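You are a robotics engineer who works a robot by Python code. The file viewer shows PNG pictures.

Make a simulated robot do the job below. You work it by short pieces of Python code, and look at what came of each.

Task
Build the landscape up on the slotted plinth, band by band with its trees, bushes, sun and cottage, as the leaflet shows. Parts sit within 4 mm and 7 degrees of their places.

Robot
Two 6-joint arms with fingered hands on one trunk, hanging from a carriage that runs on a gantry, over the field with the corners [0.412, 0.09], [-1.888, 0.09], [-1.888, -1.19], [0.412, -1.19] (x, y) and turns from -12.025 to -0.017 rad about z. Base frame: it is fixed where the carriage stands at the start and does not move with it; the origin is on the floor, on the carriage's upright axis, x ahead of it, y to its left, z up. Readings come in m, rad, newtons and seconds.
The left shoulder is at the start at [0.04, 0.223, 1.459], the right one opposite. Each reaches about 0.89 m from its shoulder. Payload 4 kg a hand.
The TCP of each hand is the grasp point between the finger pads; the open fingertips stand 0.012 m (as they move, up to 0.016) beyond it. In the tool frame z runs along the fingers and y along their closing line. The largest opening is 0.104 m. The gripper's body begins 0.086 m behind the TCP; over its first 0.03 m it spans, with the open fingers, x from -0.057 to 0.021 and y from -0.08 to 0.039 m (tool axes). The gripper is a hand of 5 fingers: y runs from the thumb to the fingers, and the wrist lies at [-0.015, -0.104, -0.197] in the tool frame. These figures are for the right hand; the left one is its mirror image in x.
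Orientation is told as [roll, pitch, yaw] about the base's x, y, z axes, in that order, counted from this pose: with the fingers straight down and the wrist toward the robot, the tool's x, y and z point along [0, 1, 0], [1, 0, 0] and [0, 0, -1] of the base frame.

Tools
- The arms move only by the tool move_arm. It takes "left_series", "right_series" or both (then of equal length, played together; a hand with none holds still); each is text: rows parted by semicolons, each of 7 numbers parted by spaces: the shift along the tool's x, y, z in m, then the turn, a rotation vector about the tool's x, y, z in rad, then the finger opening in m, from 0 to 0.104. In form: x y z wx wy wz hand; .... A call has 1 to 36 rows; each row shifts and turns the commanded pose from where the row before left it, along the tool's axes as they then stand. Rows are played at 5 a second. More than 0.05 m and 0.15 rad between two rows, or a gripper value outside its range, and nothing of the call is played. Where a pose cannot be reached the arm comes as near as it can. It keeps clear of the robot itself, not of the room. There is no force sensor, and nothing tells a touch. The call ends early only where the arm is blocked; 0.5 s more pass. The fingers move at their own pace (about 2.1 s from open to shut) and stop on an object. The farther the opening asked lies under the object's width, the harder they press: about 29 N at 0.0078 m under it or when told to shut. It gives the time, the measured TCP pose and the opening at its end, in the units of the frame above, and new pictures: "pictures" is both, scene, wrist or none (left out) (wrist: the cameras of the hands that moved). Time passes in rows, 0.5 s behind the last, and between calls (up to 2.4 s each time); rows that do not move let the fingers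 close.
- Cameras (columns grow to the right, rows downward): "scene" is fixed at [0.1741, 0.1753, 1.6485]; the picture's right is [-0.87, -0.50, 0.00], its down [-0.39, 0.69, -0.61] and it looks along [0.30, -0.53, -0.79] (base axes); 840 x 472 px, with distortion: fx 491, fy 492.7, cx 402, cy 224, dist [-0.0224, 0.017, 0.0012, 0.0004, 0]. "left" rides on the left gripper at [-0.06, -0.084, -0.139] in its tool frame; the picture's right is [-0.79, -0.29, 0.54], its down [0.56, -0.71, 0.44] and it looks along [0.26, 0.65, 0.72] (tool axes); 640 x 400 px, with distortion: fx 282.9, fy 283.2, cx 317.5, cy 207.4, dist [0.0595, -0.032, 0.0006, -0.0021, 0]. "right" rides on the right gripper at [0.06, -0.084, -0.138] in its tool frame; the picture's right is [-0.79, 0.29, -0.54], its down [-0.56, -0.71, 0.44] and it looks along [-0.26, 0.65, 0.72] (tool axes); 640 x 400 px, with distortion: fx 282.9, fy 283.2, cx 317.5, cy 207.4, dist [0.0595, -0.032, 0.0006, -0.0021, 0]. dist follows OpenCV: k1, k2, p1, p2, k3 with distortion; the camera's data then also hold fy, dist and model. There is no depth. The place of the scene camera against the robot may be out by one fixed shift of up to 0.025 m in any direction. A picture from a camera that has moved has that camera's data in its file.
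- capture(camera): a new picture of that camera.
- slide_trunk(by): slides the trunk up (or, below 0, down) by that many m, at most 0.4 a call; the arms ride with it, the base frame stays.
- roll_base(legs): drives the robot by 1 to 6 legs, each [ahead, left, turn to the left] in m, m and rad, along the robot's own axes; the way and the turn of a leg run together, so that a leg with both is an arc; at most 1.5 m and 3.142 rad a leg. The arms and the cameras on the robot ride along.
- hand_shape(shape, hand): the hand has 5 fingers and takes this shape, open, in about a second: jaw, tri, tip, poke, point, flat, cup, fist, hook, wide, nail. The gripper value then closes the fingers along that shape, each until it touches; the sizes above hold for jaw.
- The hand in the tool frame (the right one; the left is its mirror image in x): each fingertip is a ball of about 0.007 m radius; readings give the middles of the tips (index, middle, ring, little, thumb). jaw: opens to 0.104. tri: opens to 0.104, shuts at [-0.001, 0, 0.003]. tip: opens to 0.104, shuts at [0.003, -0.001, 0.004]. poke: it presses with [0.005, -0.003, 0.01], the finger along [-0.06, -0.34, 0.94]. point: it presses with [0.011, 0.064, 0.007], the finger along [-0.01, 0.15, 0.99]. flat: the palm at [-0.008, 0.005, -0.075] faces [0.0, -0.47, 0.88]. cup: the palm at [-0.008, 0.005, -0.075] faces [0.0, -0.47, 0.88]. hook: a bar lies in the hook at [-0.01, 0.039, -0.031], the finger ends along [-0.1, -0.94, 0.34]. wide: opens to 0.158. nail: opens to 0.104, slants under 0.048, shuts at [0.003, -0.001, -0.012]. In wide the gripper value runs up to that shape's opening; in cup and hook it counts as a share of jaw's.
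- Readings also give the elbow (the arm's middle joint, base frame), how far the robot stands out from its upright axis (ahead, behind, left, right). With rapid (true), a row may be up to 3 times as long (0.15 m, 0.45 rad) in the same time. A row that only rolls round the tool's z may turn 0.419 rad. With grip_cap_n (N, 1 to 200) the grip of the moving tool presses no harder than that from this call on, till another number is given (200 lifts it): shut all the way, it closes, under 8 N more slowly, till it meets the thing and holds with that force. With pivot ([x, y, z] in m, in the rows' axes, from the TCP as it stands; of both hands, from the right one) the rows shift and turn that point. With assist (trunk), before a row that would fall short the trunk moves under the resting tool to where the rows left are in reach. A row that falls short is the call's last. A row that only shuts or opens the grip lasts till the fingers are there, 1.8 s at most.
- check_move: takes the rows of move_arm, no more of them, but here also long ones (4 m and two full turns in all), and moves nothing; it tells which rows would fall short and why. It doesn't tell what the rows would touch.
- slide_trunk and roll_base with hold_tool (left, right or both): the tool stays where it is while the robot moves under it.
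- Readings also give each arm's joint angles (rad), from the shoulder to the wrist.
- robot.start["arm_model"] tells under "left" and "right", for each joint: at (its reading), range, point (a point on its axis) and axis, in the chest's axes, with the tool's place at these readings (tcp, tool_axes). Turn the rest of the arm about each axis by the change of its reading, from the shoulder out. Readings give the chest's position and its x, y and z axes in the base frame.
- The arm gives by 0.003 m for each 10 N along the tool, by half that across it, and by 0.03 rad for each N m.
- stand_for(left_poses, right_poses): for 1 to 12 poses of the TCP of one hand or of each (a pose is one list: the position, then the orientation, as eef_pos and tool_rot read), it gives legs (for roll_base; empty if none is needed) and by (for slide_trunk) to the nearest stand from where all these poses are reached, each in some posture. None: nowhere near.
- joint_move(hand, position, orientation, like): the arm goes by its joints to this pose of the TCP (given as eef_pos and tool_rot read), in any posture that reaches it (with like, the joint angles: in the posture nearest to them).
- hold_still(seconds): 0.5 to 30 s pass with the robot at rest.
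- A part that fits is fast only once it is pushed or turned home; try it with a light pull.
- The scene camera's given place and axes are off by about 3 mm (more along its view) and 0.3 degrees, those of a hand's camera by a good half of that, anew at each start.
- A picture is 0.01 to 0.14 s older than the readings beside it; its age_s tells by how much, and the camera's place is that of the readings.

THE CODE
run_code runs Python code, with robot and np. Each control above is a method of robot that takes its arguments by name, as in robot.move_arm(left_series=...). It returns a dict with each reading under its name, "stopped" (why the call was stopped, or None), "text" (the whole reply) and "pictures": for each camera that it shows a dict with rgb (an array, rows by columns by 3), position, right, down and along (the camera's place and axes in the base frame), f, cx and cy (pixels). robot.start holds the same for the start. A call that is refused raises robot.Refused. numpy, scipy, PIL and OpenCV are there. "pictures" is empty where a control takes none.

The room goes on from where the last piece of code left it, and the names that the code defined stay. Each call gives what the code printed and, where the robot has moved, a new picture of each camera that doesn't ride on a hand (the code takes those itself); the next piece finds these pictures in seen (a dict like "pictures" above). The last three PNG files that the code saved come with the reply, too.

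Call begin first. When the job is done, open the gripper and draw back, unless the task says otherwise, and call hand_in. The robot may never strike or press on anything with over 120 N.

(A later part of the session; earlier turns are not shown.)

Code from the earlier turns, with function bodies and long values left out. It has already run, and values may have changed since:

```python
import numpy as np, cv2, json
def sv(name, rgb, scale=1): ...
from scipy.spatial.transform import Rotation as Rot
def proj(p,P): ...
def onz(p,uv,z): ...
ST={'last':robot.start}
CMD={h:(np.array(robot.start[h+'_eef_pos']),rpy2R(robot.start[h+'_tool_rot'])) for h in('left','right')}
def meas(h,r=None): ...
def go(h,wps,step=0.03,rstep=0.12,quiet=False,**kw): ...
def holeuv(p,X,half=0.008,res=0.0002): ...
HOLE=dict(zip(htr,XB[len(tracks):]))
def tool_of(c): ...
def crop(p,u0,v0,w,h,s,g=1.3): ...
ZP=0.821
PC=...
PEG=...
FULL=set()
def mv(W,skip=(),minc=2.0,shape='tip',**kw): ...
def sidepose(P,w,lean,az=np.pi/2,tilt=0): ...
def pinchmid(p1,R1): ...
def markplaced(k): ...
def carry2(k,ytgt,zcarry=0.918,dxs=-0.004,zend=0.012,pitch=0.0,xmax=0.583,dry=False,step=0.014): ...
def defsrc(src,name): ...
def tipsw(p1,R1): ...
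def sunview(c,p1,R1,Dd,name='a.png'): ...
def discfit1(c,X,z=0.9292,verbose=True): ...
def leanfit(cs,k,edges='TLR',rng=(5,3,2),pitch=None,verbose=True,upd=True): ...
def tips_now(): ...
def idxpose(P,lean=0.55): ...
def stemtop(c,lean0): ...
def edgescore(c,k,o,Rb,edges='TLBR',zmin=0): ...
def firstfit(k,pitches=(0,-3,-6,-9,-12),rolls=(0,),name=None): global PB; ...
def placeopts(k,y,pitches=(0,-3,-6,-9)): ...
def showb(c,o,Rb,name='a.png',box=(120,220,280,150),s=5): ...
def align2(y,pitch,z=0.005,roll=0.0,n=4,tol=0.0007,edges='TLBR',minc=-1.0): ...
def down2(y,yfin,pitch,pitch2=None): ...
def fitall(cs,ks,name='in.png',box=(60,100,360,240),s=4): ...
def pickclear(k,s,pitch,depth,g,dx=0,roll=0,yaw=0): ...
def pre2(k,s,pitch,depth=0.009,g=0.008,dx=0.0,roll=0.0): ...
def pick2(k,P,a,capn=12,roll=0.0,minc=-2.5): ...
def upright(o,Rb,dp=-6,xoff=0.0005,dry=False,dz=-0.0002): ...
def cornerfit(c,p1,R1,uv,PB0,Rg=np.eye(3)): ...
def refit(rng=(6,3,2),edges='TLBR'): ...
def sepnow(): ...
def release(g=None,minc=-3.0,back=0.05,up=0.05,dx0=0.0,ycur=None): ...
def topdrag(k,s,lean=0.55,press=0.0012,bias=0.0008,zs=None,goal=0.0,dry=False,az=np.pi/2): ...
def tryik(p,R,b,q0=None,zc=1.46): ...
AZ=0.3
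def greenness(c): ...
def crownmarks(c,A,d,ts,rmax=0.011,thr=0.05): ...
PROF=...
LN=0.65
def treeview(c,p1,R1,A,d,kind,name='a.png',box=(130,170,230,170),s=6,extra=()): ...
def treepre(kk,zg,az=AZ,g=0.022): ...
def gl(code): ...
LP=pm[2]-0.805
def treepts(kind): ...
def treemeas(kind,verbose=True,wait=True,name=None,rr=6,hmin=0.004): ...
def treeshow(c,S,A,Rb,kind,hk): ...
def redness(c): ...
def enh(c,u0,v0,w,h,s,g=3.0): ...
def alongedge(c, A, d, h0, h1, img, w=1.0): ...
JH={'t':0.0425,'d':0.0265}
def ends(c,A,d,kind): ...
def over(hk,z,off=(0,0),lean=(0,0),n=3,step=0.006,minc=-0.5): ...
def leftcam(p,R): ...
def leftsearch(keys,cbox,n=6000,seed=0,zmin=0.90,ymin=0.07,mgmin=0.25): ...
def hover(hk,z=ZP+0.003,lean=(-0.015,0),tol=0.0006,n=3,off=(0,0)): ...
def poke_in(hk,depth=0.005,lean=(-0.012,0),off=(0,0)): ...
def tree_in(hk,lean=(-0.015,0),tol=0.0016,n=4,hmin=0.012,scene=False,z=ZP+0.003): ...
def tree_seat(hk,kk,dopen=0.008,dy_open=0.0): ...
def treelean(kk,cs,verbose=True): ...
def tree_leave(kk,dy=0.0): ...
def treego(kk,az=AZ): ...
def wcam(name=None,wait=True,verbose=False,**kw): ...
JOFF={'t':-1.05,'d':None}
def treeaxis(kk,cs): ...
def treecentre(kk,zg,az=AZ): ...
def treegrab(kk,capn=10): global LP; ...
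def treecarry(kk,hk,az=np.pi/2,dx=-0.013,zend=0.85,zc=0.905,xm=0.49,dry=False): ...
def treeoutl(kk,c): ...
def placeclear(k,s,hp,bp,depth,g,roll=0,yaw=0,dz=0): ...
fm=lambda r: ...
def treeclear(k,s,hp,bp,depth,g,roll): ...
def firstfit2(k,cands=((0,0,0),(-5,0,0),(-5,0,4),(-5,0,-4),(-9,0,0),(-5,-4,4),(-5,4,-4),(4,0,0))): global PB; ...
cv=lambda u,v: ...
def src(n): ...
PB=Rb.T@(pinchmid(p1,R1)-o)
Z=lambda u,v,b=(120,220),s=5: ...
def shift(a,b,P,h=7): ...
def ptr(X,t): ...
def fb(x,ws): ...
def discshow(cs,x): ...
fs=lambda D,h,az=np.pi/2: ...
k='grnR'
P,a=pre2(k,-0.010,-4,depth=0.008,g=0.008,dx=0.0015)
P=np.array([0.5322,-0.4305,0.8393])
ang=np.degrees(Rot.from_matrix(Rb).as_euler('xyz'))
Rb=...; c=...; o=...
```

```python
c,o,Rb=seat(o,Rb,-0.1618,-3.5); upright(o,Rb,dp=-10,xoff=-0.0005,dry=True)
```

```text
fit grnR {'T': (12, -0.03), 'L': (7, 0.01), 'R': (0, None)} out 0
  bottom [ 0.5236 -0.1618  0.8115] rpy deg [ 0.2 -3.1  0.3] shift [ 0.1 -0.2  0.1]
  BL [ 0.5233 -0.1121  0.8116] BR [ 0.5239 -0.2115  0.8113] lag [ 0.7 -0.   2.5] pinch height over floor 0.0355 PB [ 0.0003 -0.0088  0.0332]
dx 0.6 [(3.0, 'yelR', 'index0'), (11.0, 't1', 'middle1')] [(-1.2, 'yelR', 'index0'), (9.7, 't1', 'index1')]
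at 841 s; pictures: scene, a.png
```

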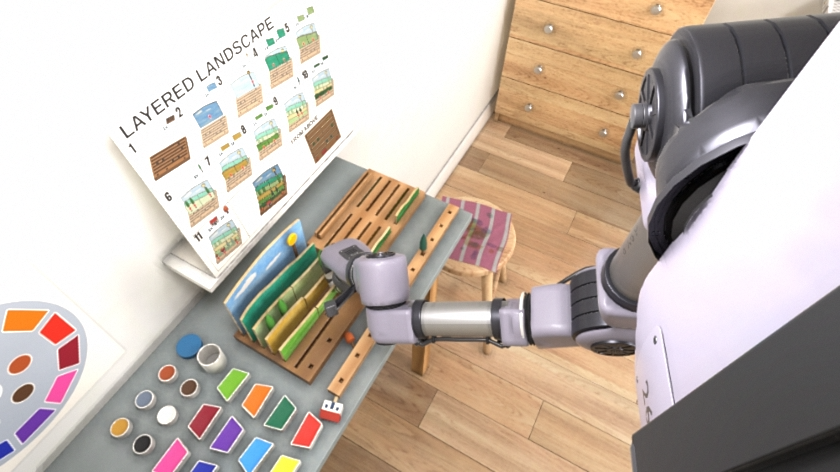

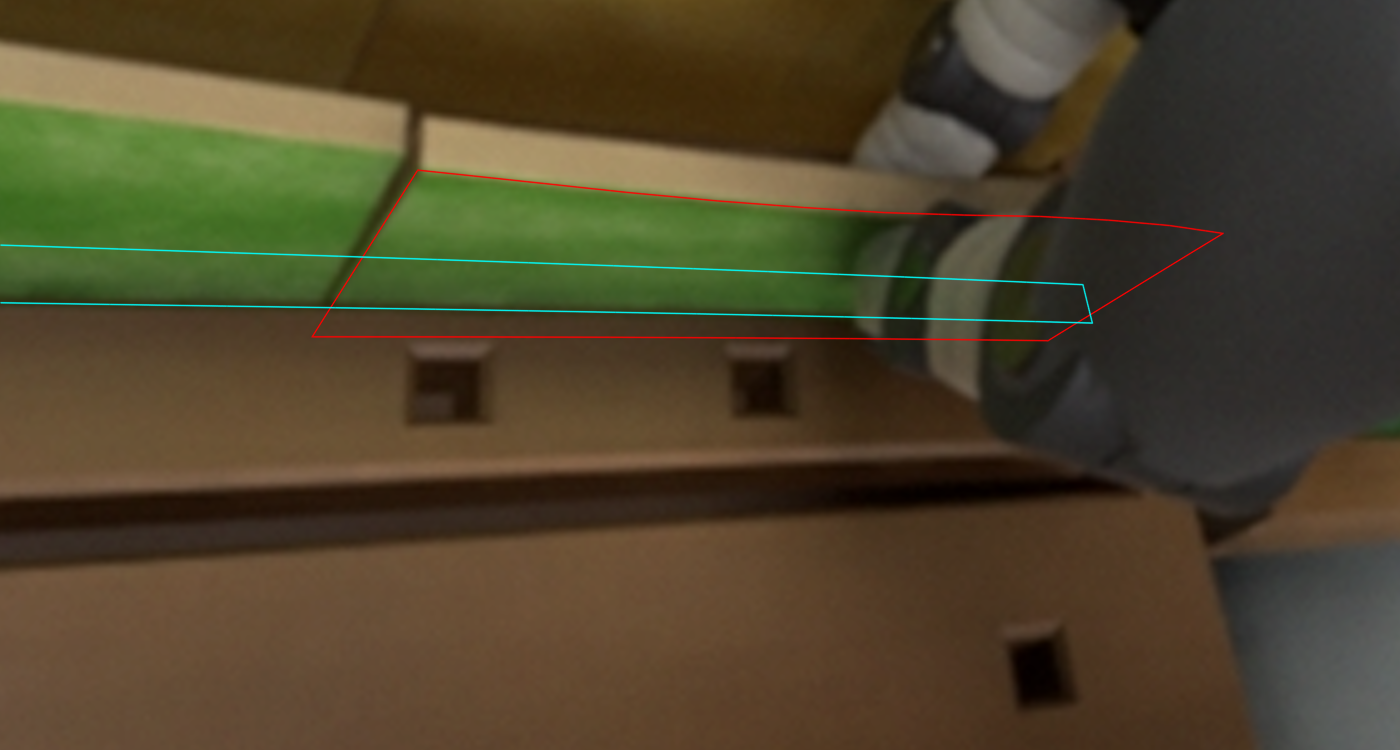

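```python
c,o,Rb=upright(o,Rb,dp=-11,xoff=-0.0005,dz=0.0); p1,R1=CMD['right']; print(pinchmid(p1,R1),pinchmid(p1,R1)[2]-0.809,PB); leanfit([c],'yelR')
```

```text
dx 0.6 [(3.2, 'yelR', 'index0'), (11.6, 't1', 'middle1')] [(-0.9, 'yelR', 'index0'), (10.4, 't1', 'index1')]
lag [-0.5  0.3 -1.8]
  fit grnR {'T': (12, -0.04), 'L': (1, -1.03), 'R': (0, None)} out 1
  bottom [ 0.5229 -0.162   0.809 ] rpy deg [-0.  -0.1  0. ] shift [ 0.  -0.2  0. ]
[ 0.5225 -0.1709  0.8425] 0.03351502617567215 [ 0.0003 -0.0088  0.0332]
  fit yelR {'T': (15, -0.04), 'L': (5, -0.03), 'R': (0, None)} out 1
  bottom [ 0.5469 -0.1618  0.809 ] rpy deg [-0.  -1.6  0. ] shift [ 0.  -0.1  0. ]
at 843 s; pictures: scene, a.png
```

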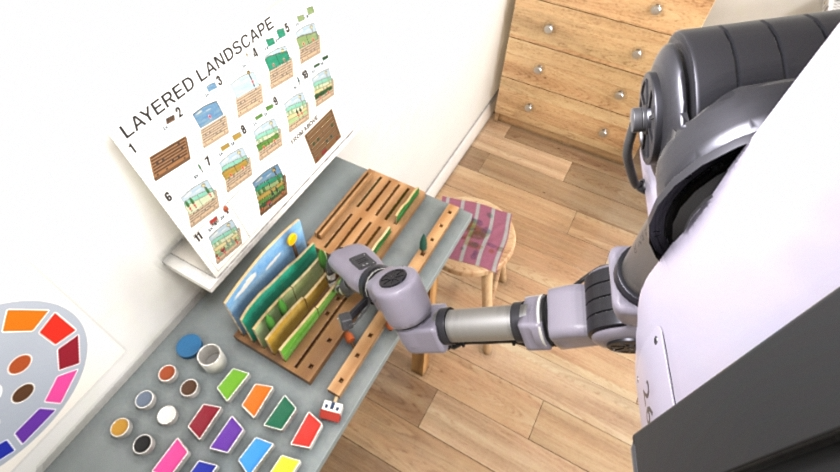

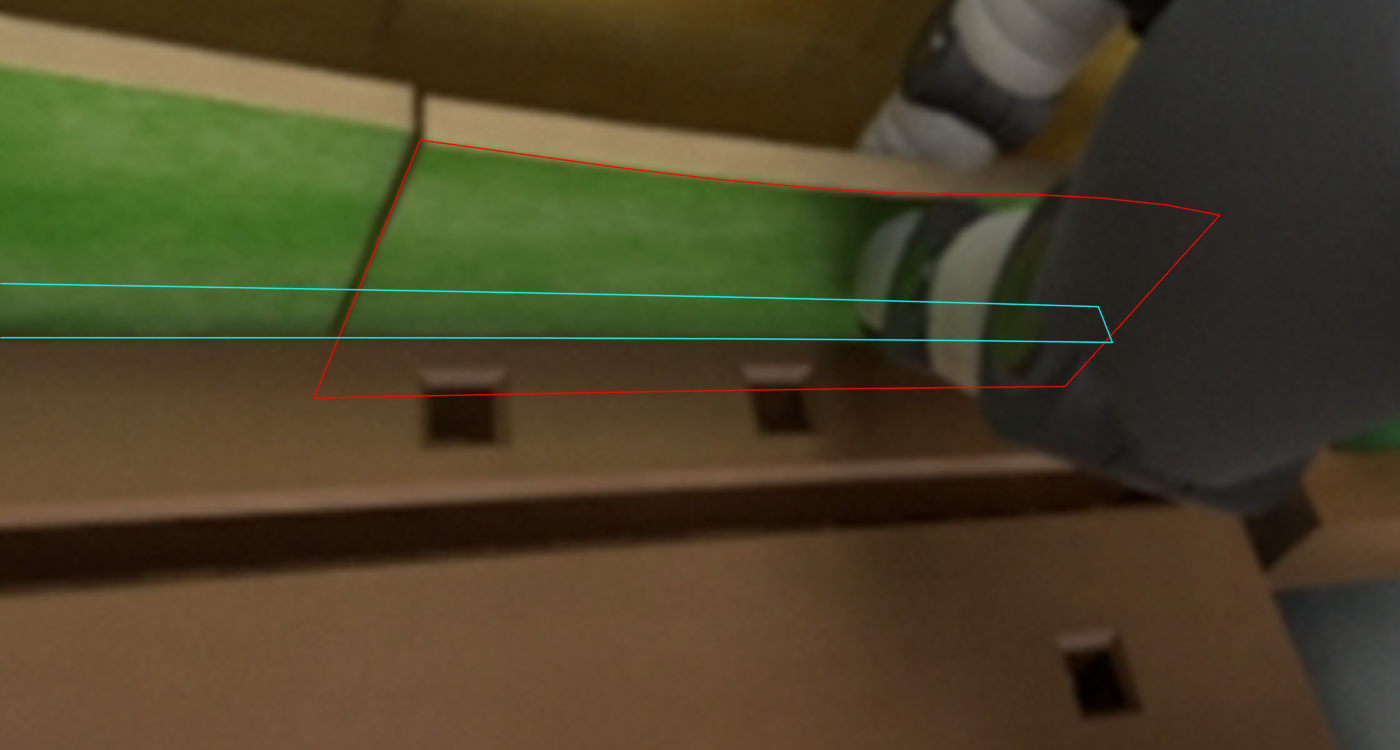

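```python
c=release(g=0.0095)
```

```text
reading 0.0 sep 0.0136 open to 0.0095
sep 0.0246 tips [[ 0.534  -0.1735  0.8446]
 [ 0.5111 -0.1682  0.8374]] 0.0097
  fit grnR {'T': (12, -0.02), 'L': (5, -0.03), 'R': (0, None)} out 0
  bottom [ 0.523  -0.1608  0.809 ] rpy deg [-0.  -0.8 -0. ] shift [ 0.  1. -0.]
path clearance (-2.0, 'yelR', 'index0')
  fit grnR {'T': (13, 0.03), 'L': (5, 0.02), 'R': (0, None)} out 0
  bottom [ 0.523  -0.1607  0.809 ] rpy deg [-0.  -0.8 -0. ] shift [0.  0.1 0. ]
path clearance (-0.2, 'yelR', 'index0')
path clearance (9.4, 'yelR', 'index0')
  fit yelL {'T': (25, 0.06), 'L': (0, None), 'R': (2, 0.06)} out 0
  bottom [ 0.5465 -0.0613  0.809 ] rpy deg [ 0.   2.2 -0. ] shift [-0.   0.4 -0. ]
  fit yelR {'T': (26, -0.1), 'L': (2, 0.14), 'R': (0, None)} out 1
  bottom [ 0.5466 -0.1622  0.8091] rpy deg [-0.   1.4  0. ] shift [ 0.  -0.5  0.1]
  fit grnL {'T': (24, -0.07), 'L': (0, None), 'R': (6, -0.1)} out 0
  bottom [ 0.5228 -0.063   0.8091] rpy deg [-0.   1.1  0. ] shift [-0.  -1.5  0.1]
  fit grnR {'T': (23, 0.06), 'L': (5, -0.07), 'R': (0, None)} out 0
  bottom [ 0.523  -0.1607  0.809 ] rpy deg [ 0.  -0.9 -0. ] shift [ 0.   1.2 -0. ]
at 849 s; pictures: scene, in.png
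```

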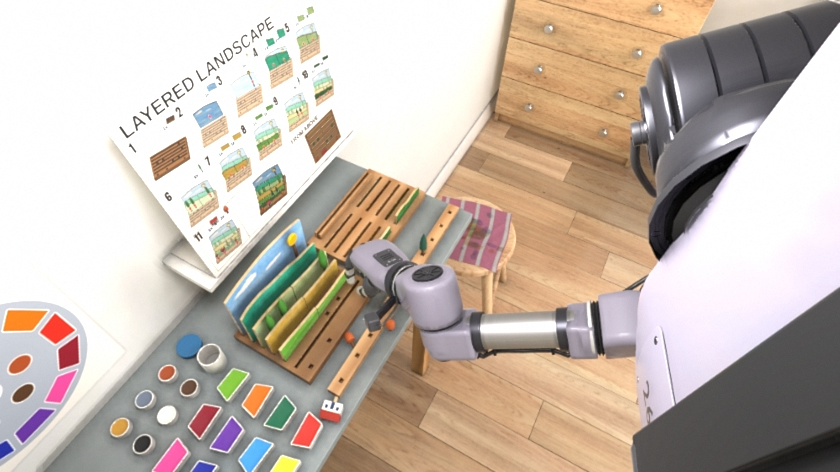

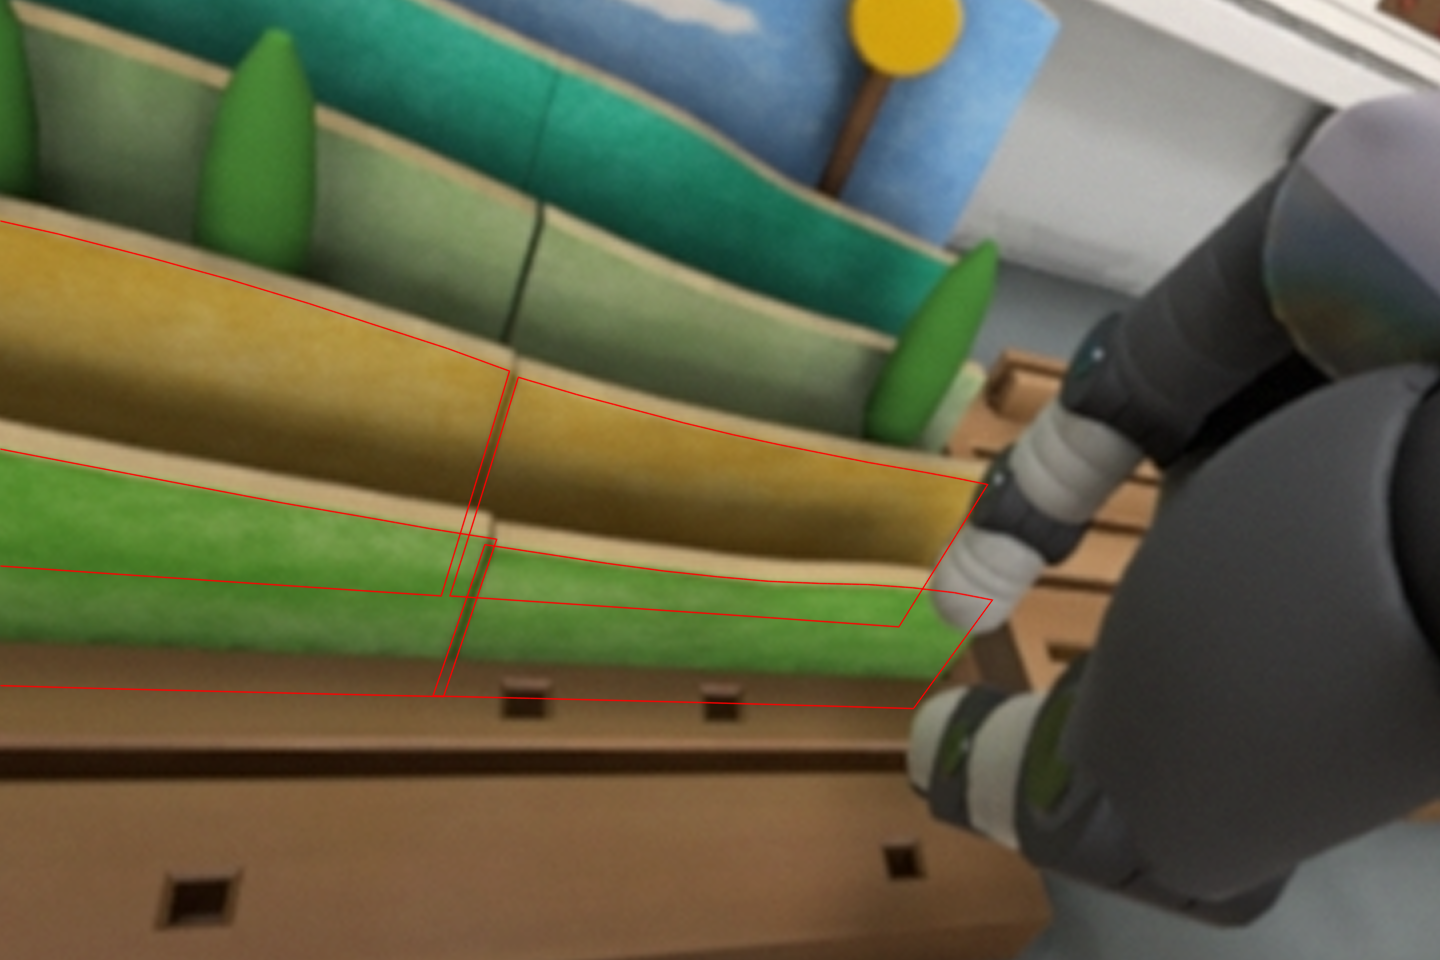

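```python
JOFF['d']=-1.05; kk='d2'; v=PEG[kk]; print(CMD['right'][0])
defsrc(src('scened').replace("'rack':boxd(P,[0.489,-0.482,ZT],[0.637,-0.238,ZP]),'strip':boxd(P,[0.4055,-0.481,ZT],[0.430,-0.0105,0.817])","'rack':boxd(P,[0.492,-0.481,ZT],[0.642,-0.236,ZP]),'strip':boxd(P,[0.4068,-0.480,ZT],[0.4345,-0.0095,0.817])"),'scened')
W=[sidepose(np.array([0.46,-0.21,0.93]),0.013,0.45,az=0.15)+(0.022,),sidepose(np.array([*v['pos'],0.925]),0.013,LN,az=AZ),sidepose(np.array([*v['pos'],0.906]),0.013,LN,az=AZ)]
mv(W,step=0.02,quiet=True); P,w=treepre(kk,0.855)
```

```text
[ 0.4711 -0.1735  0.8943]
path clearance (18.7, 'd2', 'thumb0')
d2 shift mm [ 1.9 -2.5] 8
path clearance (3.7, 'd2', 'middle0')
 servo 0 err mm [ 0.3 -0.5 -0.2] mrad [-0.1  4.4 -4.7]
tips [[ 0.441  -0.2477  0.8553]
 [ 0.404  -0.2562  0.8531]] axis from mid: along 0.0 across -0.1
at 856 s; pictures: scene, a.png
```

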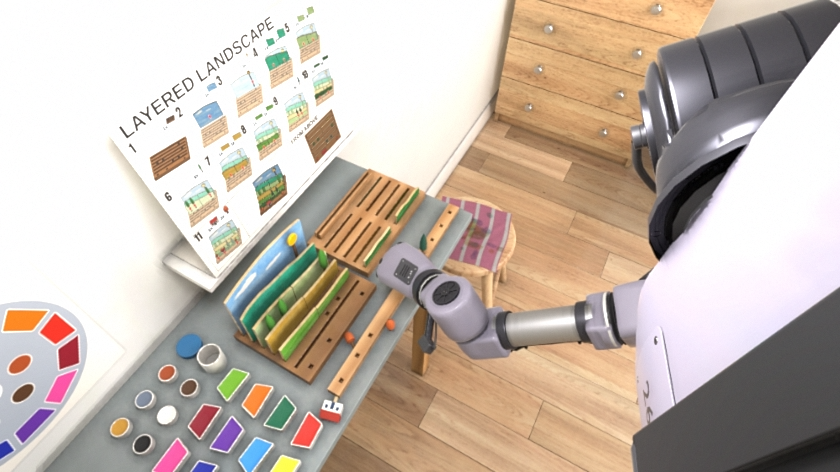

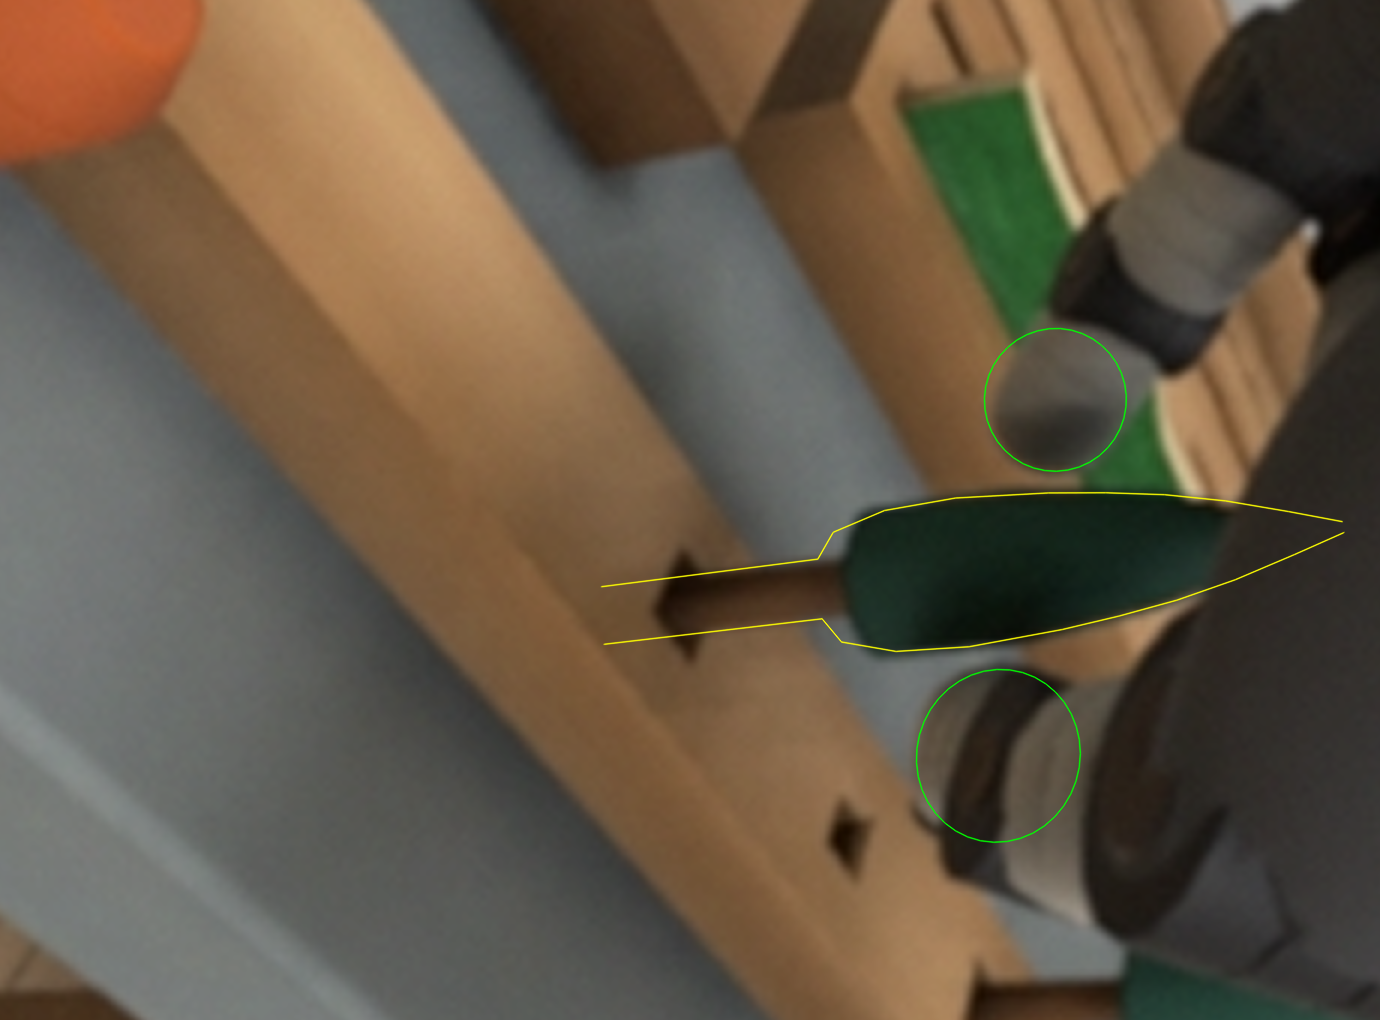

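```python
c=wcam(verbose=True); Z6=lambda u,v_: np.array([130+u/6,170+v_/6])-0.5
A1,A2=onz(c,Z6(684,548),0.817),onz(c,Z6(692,663),0.817); print(A1,A2,(A1+A2)/2,np.linalg.norm(A1-A2),PEG[kk]['pos'],onz(c,Z6(850,838),0.817))
pos=(A1+A2)[:2]/2; A0=np.array([*pos,0.805]); e_=ends(c,A0,np.array([0,0,1.]),'d'); print('junction px off',(e_[3]-proj(c,A0+[0,0,JH['d']])[0])@e_[6])
print([ (round(m[2]+0.812,3),round(m[1]*1000,1),round(m[3]*1000,1)) for m in crownmarks(c,np.array([*pos,0.812]),np.array([0,0,1.]),np.arange(0.027,0.062,0.005))])
```

```text
loc: leaf 13 holes [] slots 0 corr [ 0.8 -0.5 -0.6  0.7  0.6  0.3] rms 0.07 None
[ 0.4252 -0.2461  0.817 ] [ 0.4167 -0.2541  0.817 ] [ 0.4209 -0.2501  0.817 ] 0.011659807285097247 [ 0.4225 -0.2519] [ 0.4201 -0.292   0.817 ]
junction px off 5.397528397215614
[(np.float64(0.839), np.float64(13.5), np.float64(-0.2)), (np.float64(0.844), np.float64(14.2), np.float64(0.0)), (np.float64(0.849), np.float64(13.3), np.float64(-0.0)), (np.float64(0.854), np.float64(12.1), np.float64(0.3)), (np.float64(0.859), np.float64(11.7), np.float64(-0.2)), (np.float64(0.864), np.float64(14.9), np.float64(2.1)), (np.float64(0.874), np.float64(4.2), np.float64(0.9))]
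at 857 s; pictures: scene
```

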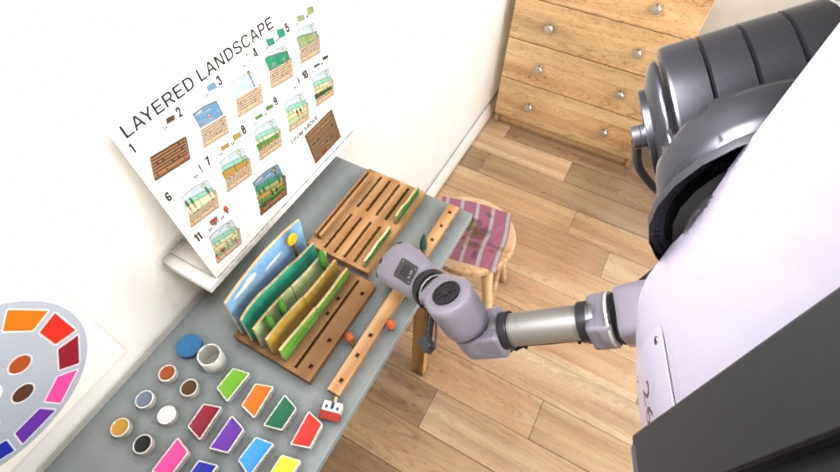

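```python
PROF['d']=(np.array([0.805,0.834,0.836,0.840,0.846,0.857,0.863,0.869,0.875,0.881,0.886]),np.array([0.003,0.003,0.0055,0.007,0.0072,0.0064,0.0058,0.005,0.0037,0.002,0.0005]))
PEG[kk]['pos']=np.array([0.4208,-0.2498]); A0=np.array([*PEG[kk]['pos'],0.805]); JH['d']=0.030
e_=ends(c,A0,np.array([0,0,1.]),'d'); JOFF['d']=float((e_[3]-proj(c,A0+[0,0,JH['d']])[0])@e_[6]); print(JOFF)
treecentre(kk,0.853)
```

```text
{'t': -1.05, 'd': 0.440795328410764}
 servo 0 err mm [-0.6  0.4 -0.8] mrad [ 4.3 -2.   3.4]
 servo 1 err mm [-0.2  0.4  0. ] mrad [ 4.6 -3.1  2.7]
d2 shift mm [ 0.1 -0. ] 1
axis from mid: along 0.5 across 0.9
at 860 s; pictures: scene, a.png
```

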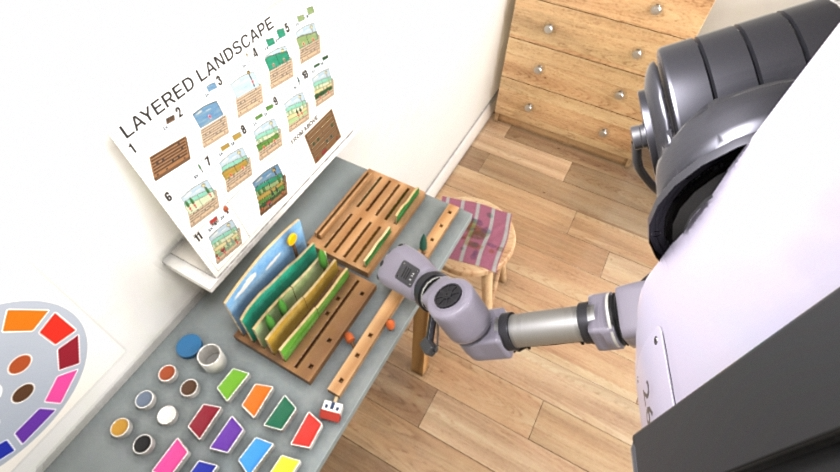

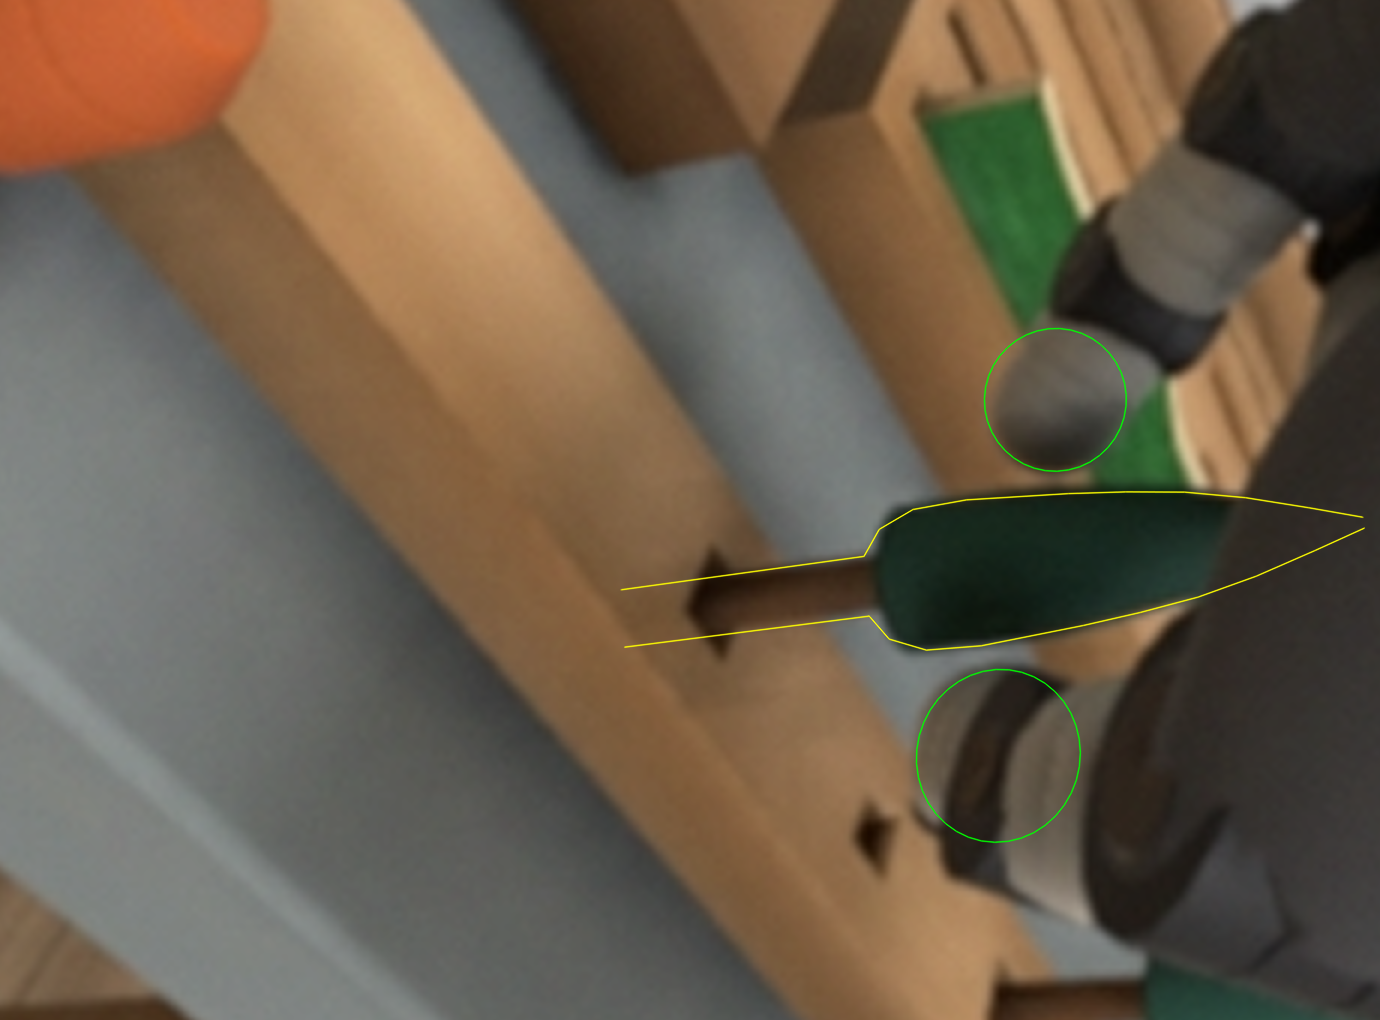

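```python
p,R=CMD['right']; go('right',[(p+[0.0005,-0.0006,0],None,None,2)],quiet=True); treegrab(kk,capn=10); print(LP)
```

```text
closed 0.0124 0.0248 pinch off [-1.5 -1.1]
lifted 0.0234
0.04884110525846108
at 865 s; pictures: scene, b.png
```

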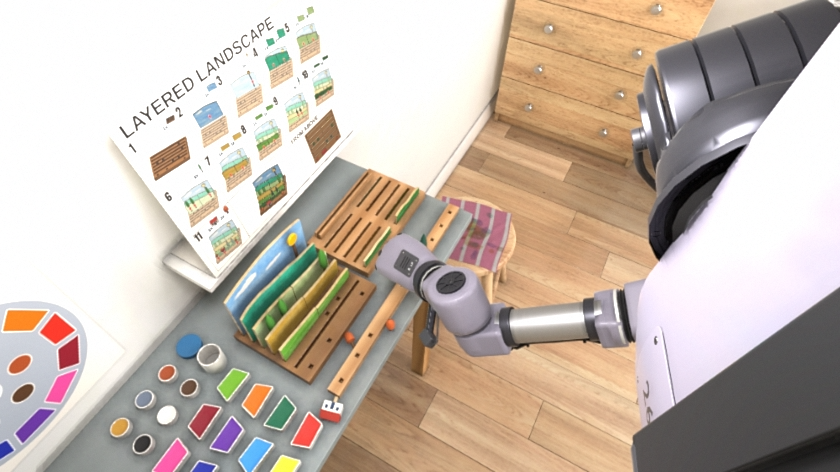

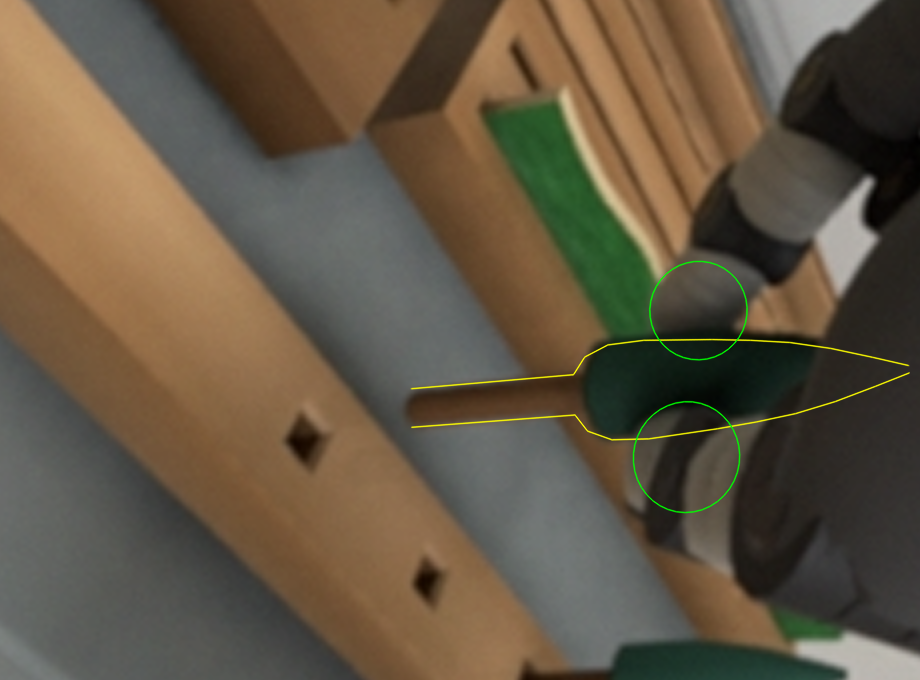

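```python
kind='d'; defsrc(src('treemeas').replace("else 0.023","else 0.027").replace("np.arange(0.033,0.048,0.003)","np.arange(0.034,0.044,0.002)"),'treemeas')
c,S,A,Rb=treemeas(kind,scene=False); hk='d1'
treecarry(kk,hk,zend=0.846,zc=0.895,dx=-0.006,xm=0.485,dry=True)
```

```text
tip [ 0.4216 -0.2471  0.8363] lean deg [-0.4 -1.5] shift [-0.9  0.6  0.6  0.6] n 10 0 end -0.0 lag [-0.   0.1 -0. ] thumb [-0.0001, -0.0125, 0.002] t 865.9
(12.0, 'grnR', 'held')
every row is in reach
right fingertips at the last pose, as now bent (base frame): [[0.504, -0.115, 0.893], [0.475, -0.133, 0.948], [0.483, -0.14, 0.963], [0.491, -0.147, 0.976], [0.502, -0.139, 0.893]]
at 866 s; pictures: scene
```

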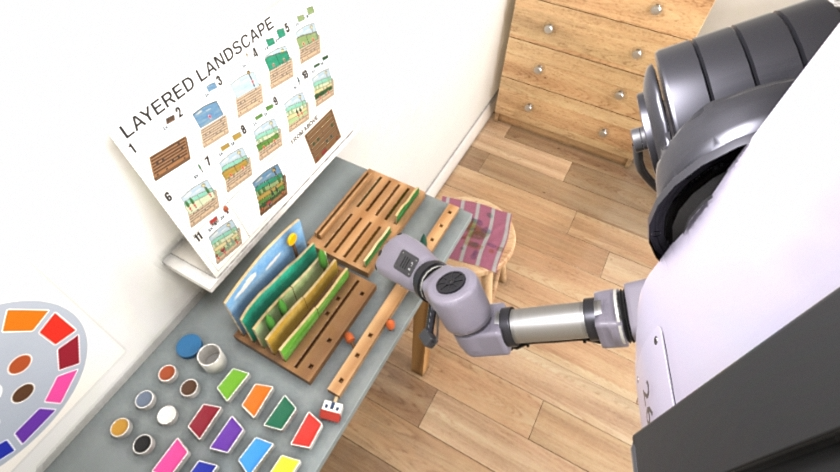

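```python
treecarry(kk,hk,zend=0.834,zc=0.895,dx=-0.004,xm=0.485)
c,S,A,Rb=treemeas(kind,scene=False); treeshow(c,S,A,Rb,kind,hk); print(c.get('ny'))
```

```text
path clearance (10.0, 'grnR', 'held')
  (few marks and no near fix)
  tip [ 0.5067 -0.125   0.8341] lean deg [-0.5  2.2] shift [ 0.7 -0.9  0.2  0.8] n 14 0 end -0.0 lag [-0.9  0.6  0.1] thumb [-0.0002, -0.0129, 0.0024] t 872.9
1
at 873 s; pictures: scene, a.png, c.png
```

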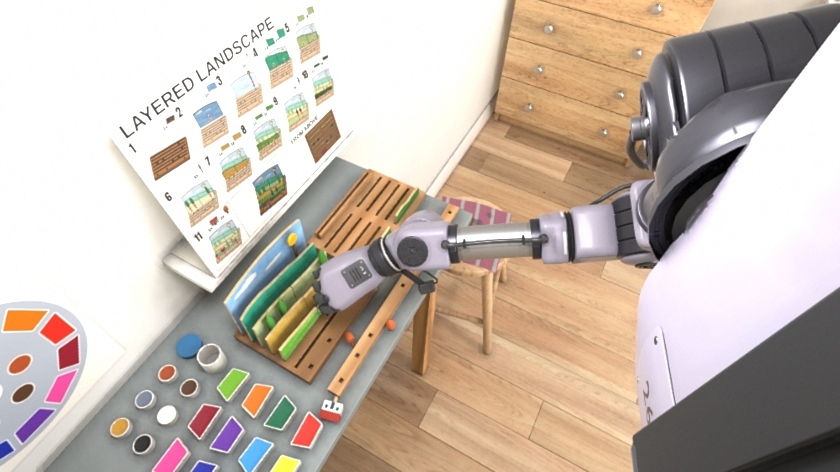

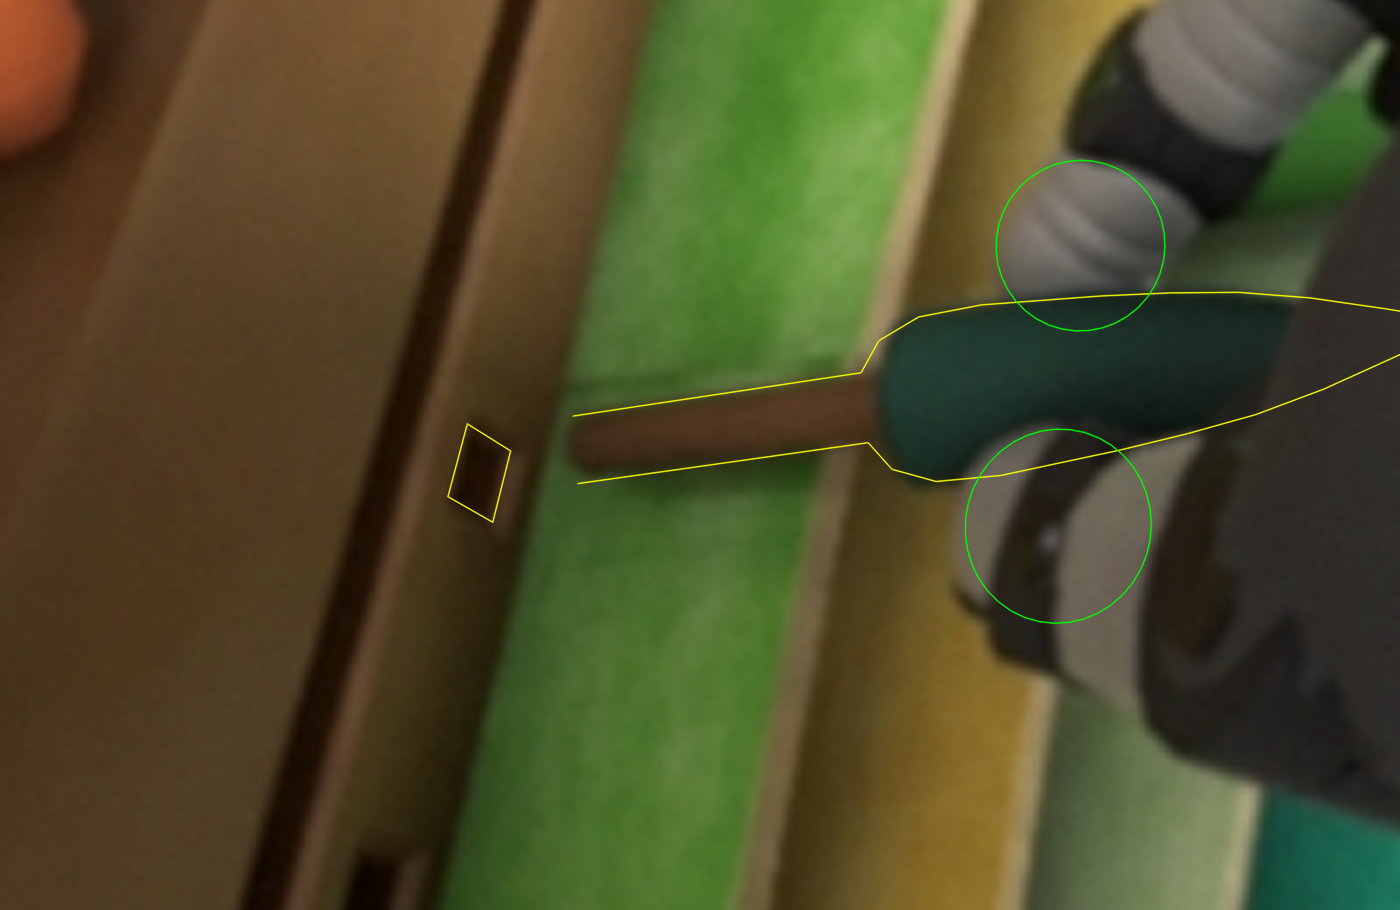

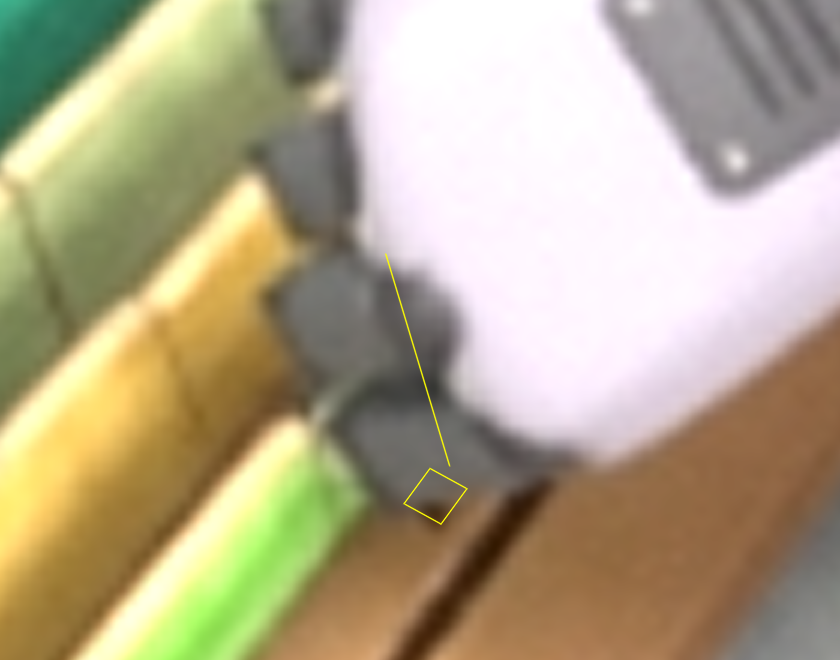

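```python
for h_,H_ in HOLE.items():
    d=c['position']-H_; u=proj(c,H_)[0]; uv=holeuv(c,H_) if h_ not in FULL else None
    print(h_,round(d[2]/np.linalg.norm(d),2),np.round(u,1),None if uv is None else np.round((onz(c,uv,H_[2])-H_)*1000,1))
c=wcam(verbose=True); print(tool_of(c)[0]-meas('right')[0]); sv('b.png',crop(c,0,0,640,400,2,1.5))
```

```text
sun 0.45 [271.2 378.5] None
t1 0.44 [268.9 208.7] None
t2 0.47 [263.6 240. ] None
t3 0.53 [235.2 401.4] None
d1 0.6 [217.7 277.1] None
d2 0.63 [202.3 336.7] None
b1 0.52 [221.9 137.5] [0.5 0.8 0. ]
cot 0.61 [202.2 196.4] [0.3 0.  0. ]
b2 0.73 [130.3 402.8] None
loc: leaf 0 holes ['d1', 'cot'] slots 12 corr [ 1.6 -0.7  0.2  0.3  1.3  0.4] rms 0.28 0.19
[-0.0004  0.0012  0.0014]
at 873 s; pictures: scene, b.png
```

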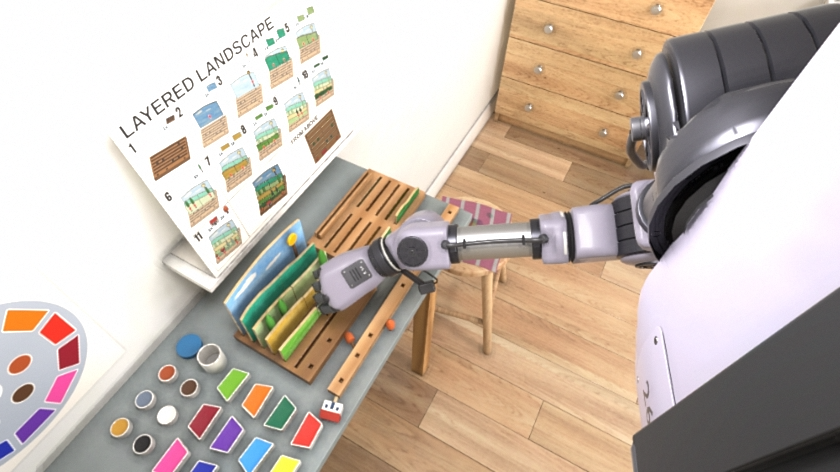

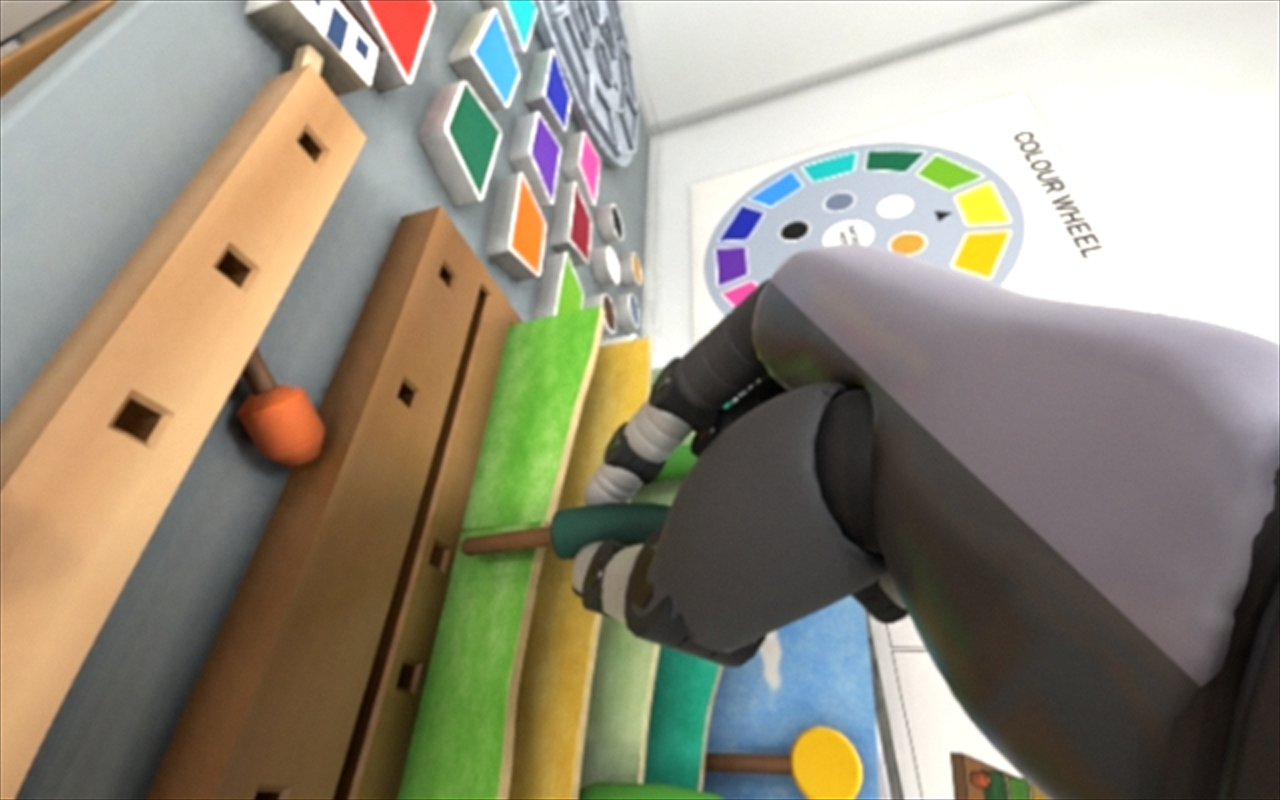

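```python
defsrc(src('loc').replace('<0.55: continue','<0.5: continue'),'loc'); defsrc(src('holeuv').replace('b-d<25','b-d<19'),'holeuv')
c=wcam(verbose=True)
c,S,A,Rb=treemeas(kind,scene=False); over(hk,ZP+0.011,lean=(-0.01,0)); c,S,A,Rb=treemeas(kind,scene=False); print(c.get('ny'),np.round((A-HOLE[hk])*1000,1))
FULL.add(hk); res=tree_in(hk,lean=(-0.01,0),hmin=0.010,tol=0.0012)
```

```text
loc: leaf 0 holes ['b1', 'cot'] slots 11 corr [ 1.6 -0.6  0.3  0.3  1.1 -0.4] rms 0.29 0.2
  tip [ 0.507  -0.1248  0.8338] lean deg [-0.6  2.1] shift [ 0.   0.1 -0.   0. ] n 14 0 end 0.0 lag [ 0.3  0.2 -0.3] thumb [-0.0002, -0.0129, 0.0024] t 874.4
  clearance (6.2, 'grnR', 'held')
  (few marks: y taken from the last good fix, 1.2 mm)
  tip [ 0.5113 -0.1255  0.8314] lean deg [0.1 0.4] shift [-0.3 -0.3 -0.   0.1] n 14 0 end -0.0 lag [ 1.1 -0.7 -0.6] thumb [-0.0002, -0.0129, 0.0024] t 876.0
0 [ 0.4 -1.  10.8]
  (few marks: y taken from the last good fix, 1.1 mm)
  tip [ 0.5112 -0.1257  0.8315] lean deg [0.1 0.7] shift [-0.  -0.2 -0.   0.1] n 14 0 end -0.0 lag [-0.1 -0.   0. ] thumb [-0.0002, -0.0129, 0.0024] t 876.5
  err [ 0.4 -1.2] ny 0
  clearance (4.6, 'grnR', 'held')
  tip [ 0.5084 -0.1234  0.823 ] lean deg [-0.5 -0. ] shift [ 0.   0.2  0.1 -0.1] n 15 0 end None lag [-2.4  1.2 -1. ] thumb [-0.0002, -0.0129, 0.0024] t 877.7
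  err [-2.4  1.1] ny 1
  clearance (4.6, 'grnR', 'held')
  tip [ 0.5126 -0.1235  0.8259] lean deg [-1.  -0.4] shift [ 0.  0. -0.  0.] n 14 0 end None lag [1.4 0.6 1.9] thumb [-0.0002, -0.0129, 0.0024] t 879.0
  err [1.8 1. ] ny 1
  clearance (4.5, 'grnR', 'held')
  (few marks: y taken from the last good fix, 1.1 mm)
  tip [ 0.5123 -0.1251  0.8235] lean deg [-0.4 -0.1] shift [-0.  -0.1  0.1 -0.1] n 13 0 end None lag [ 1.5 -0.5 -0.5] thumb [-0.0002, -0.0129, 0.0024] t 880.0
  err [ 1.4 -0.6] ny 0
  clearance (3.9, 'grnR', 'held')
at 881 s; pictures: scene, a.png, c.png
```

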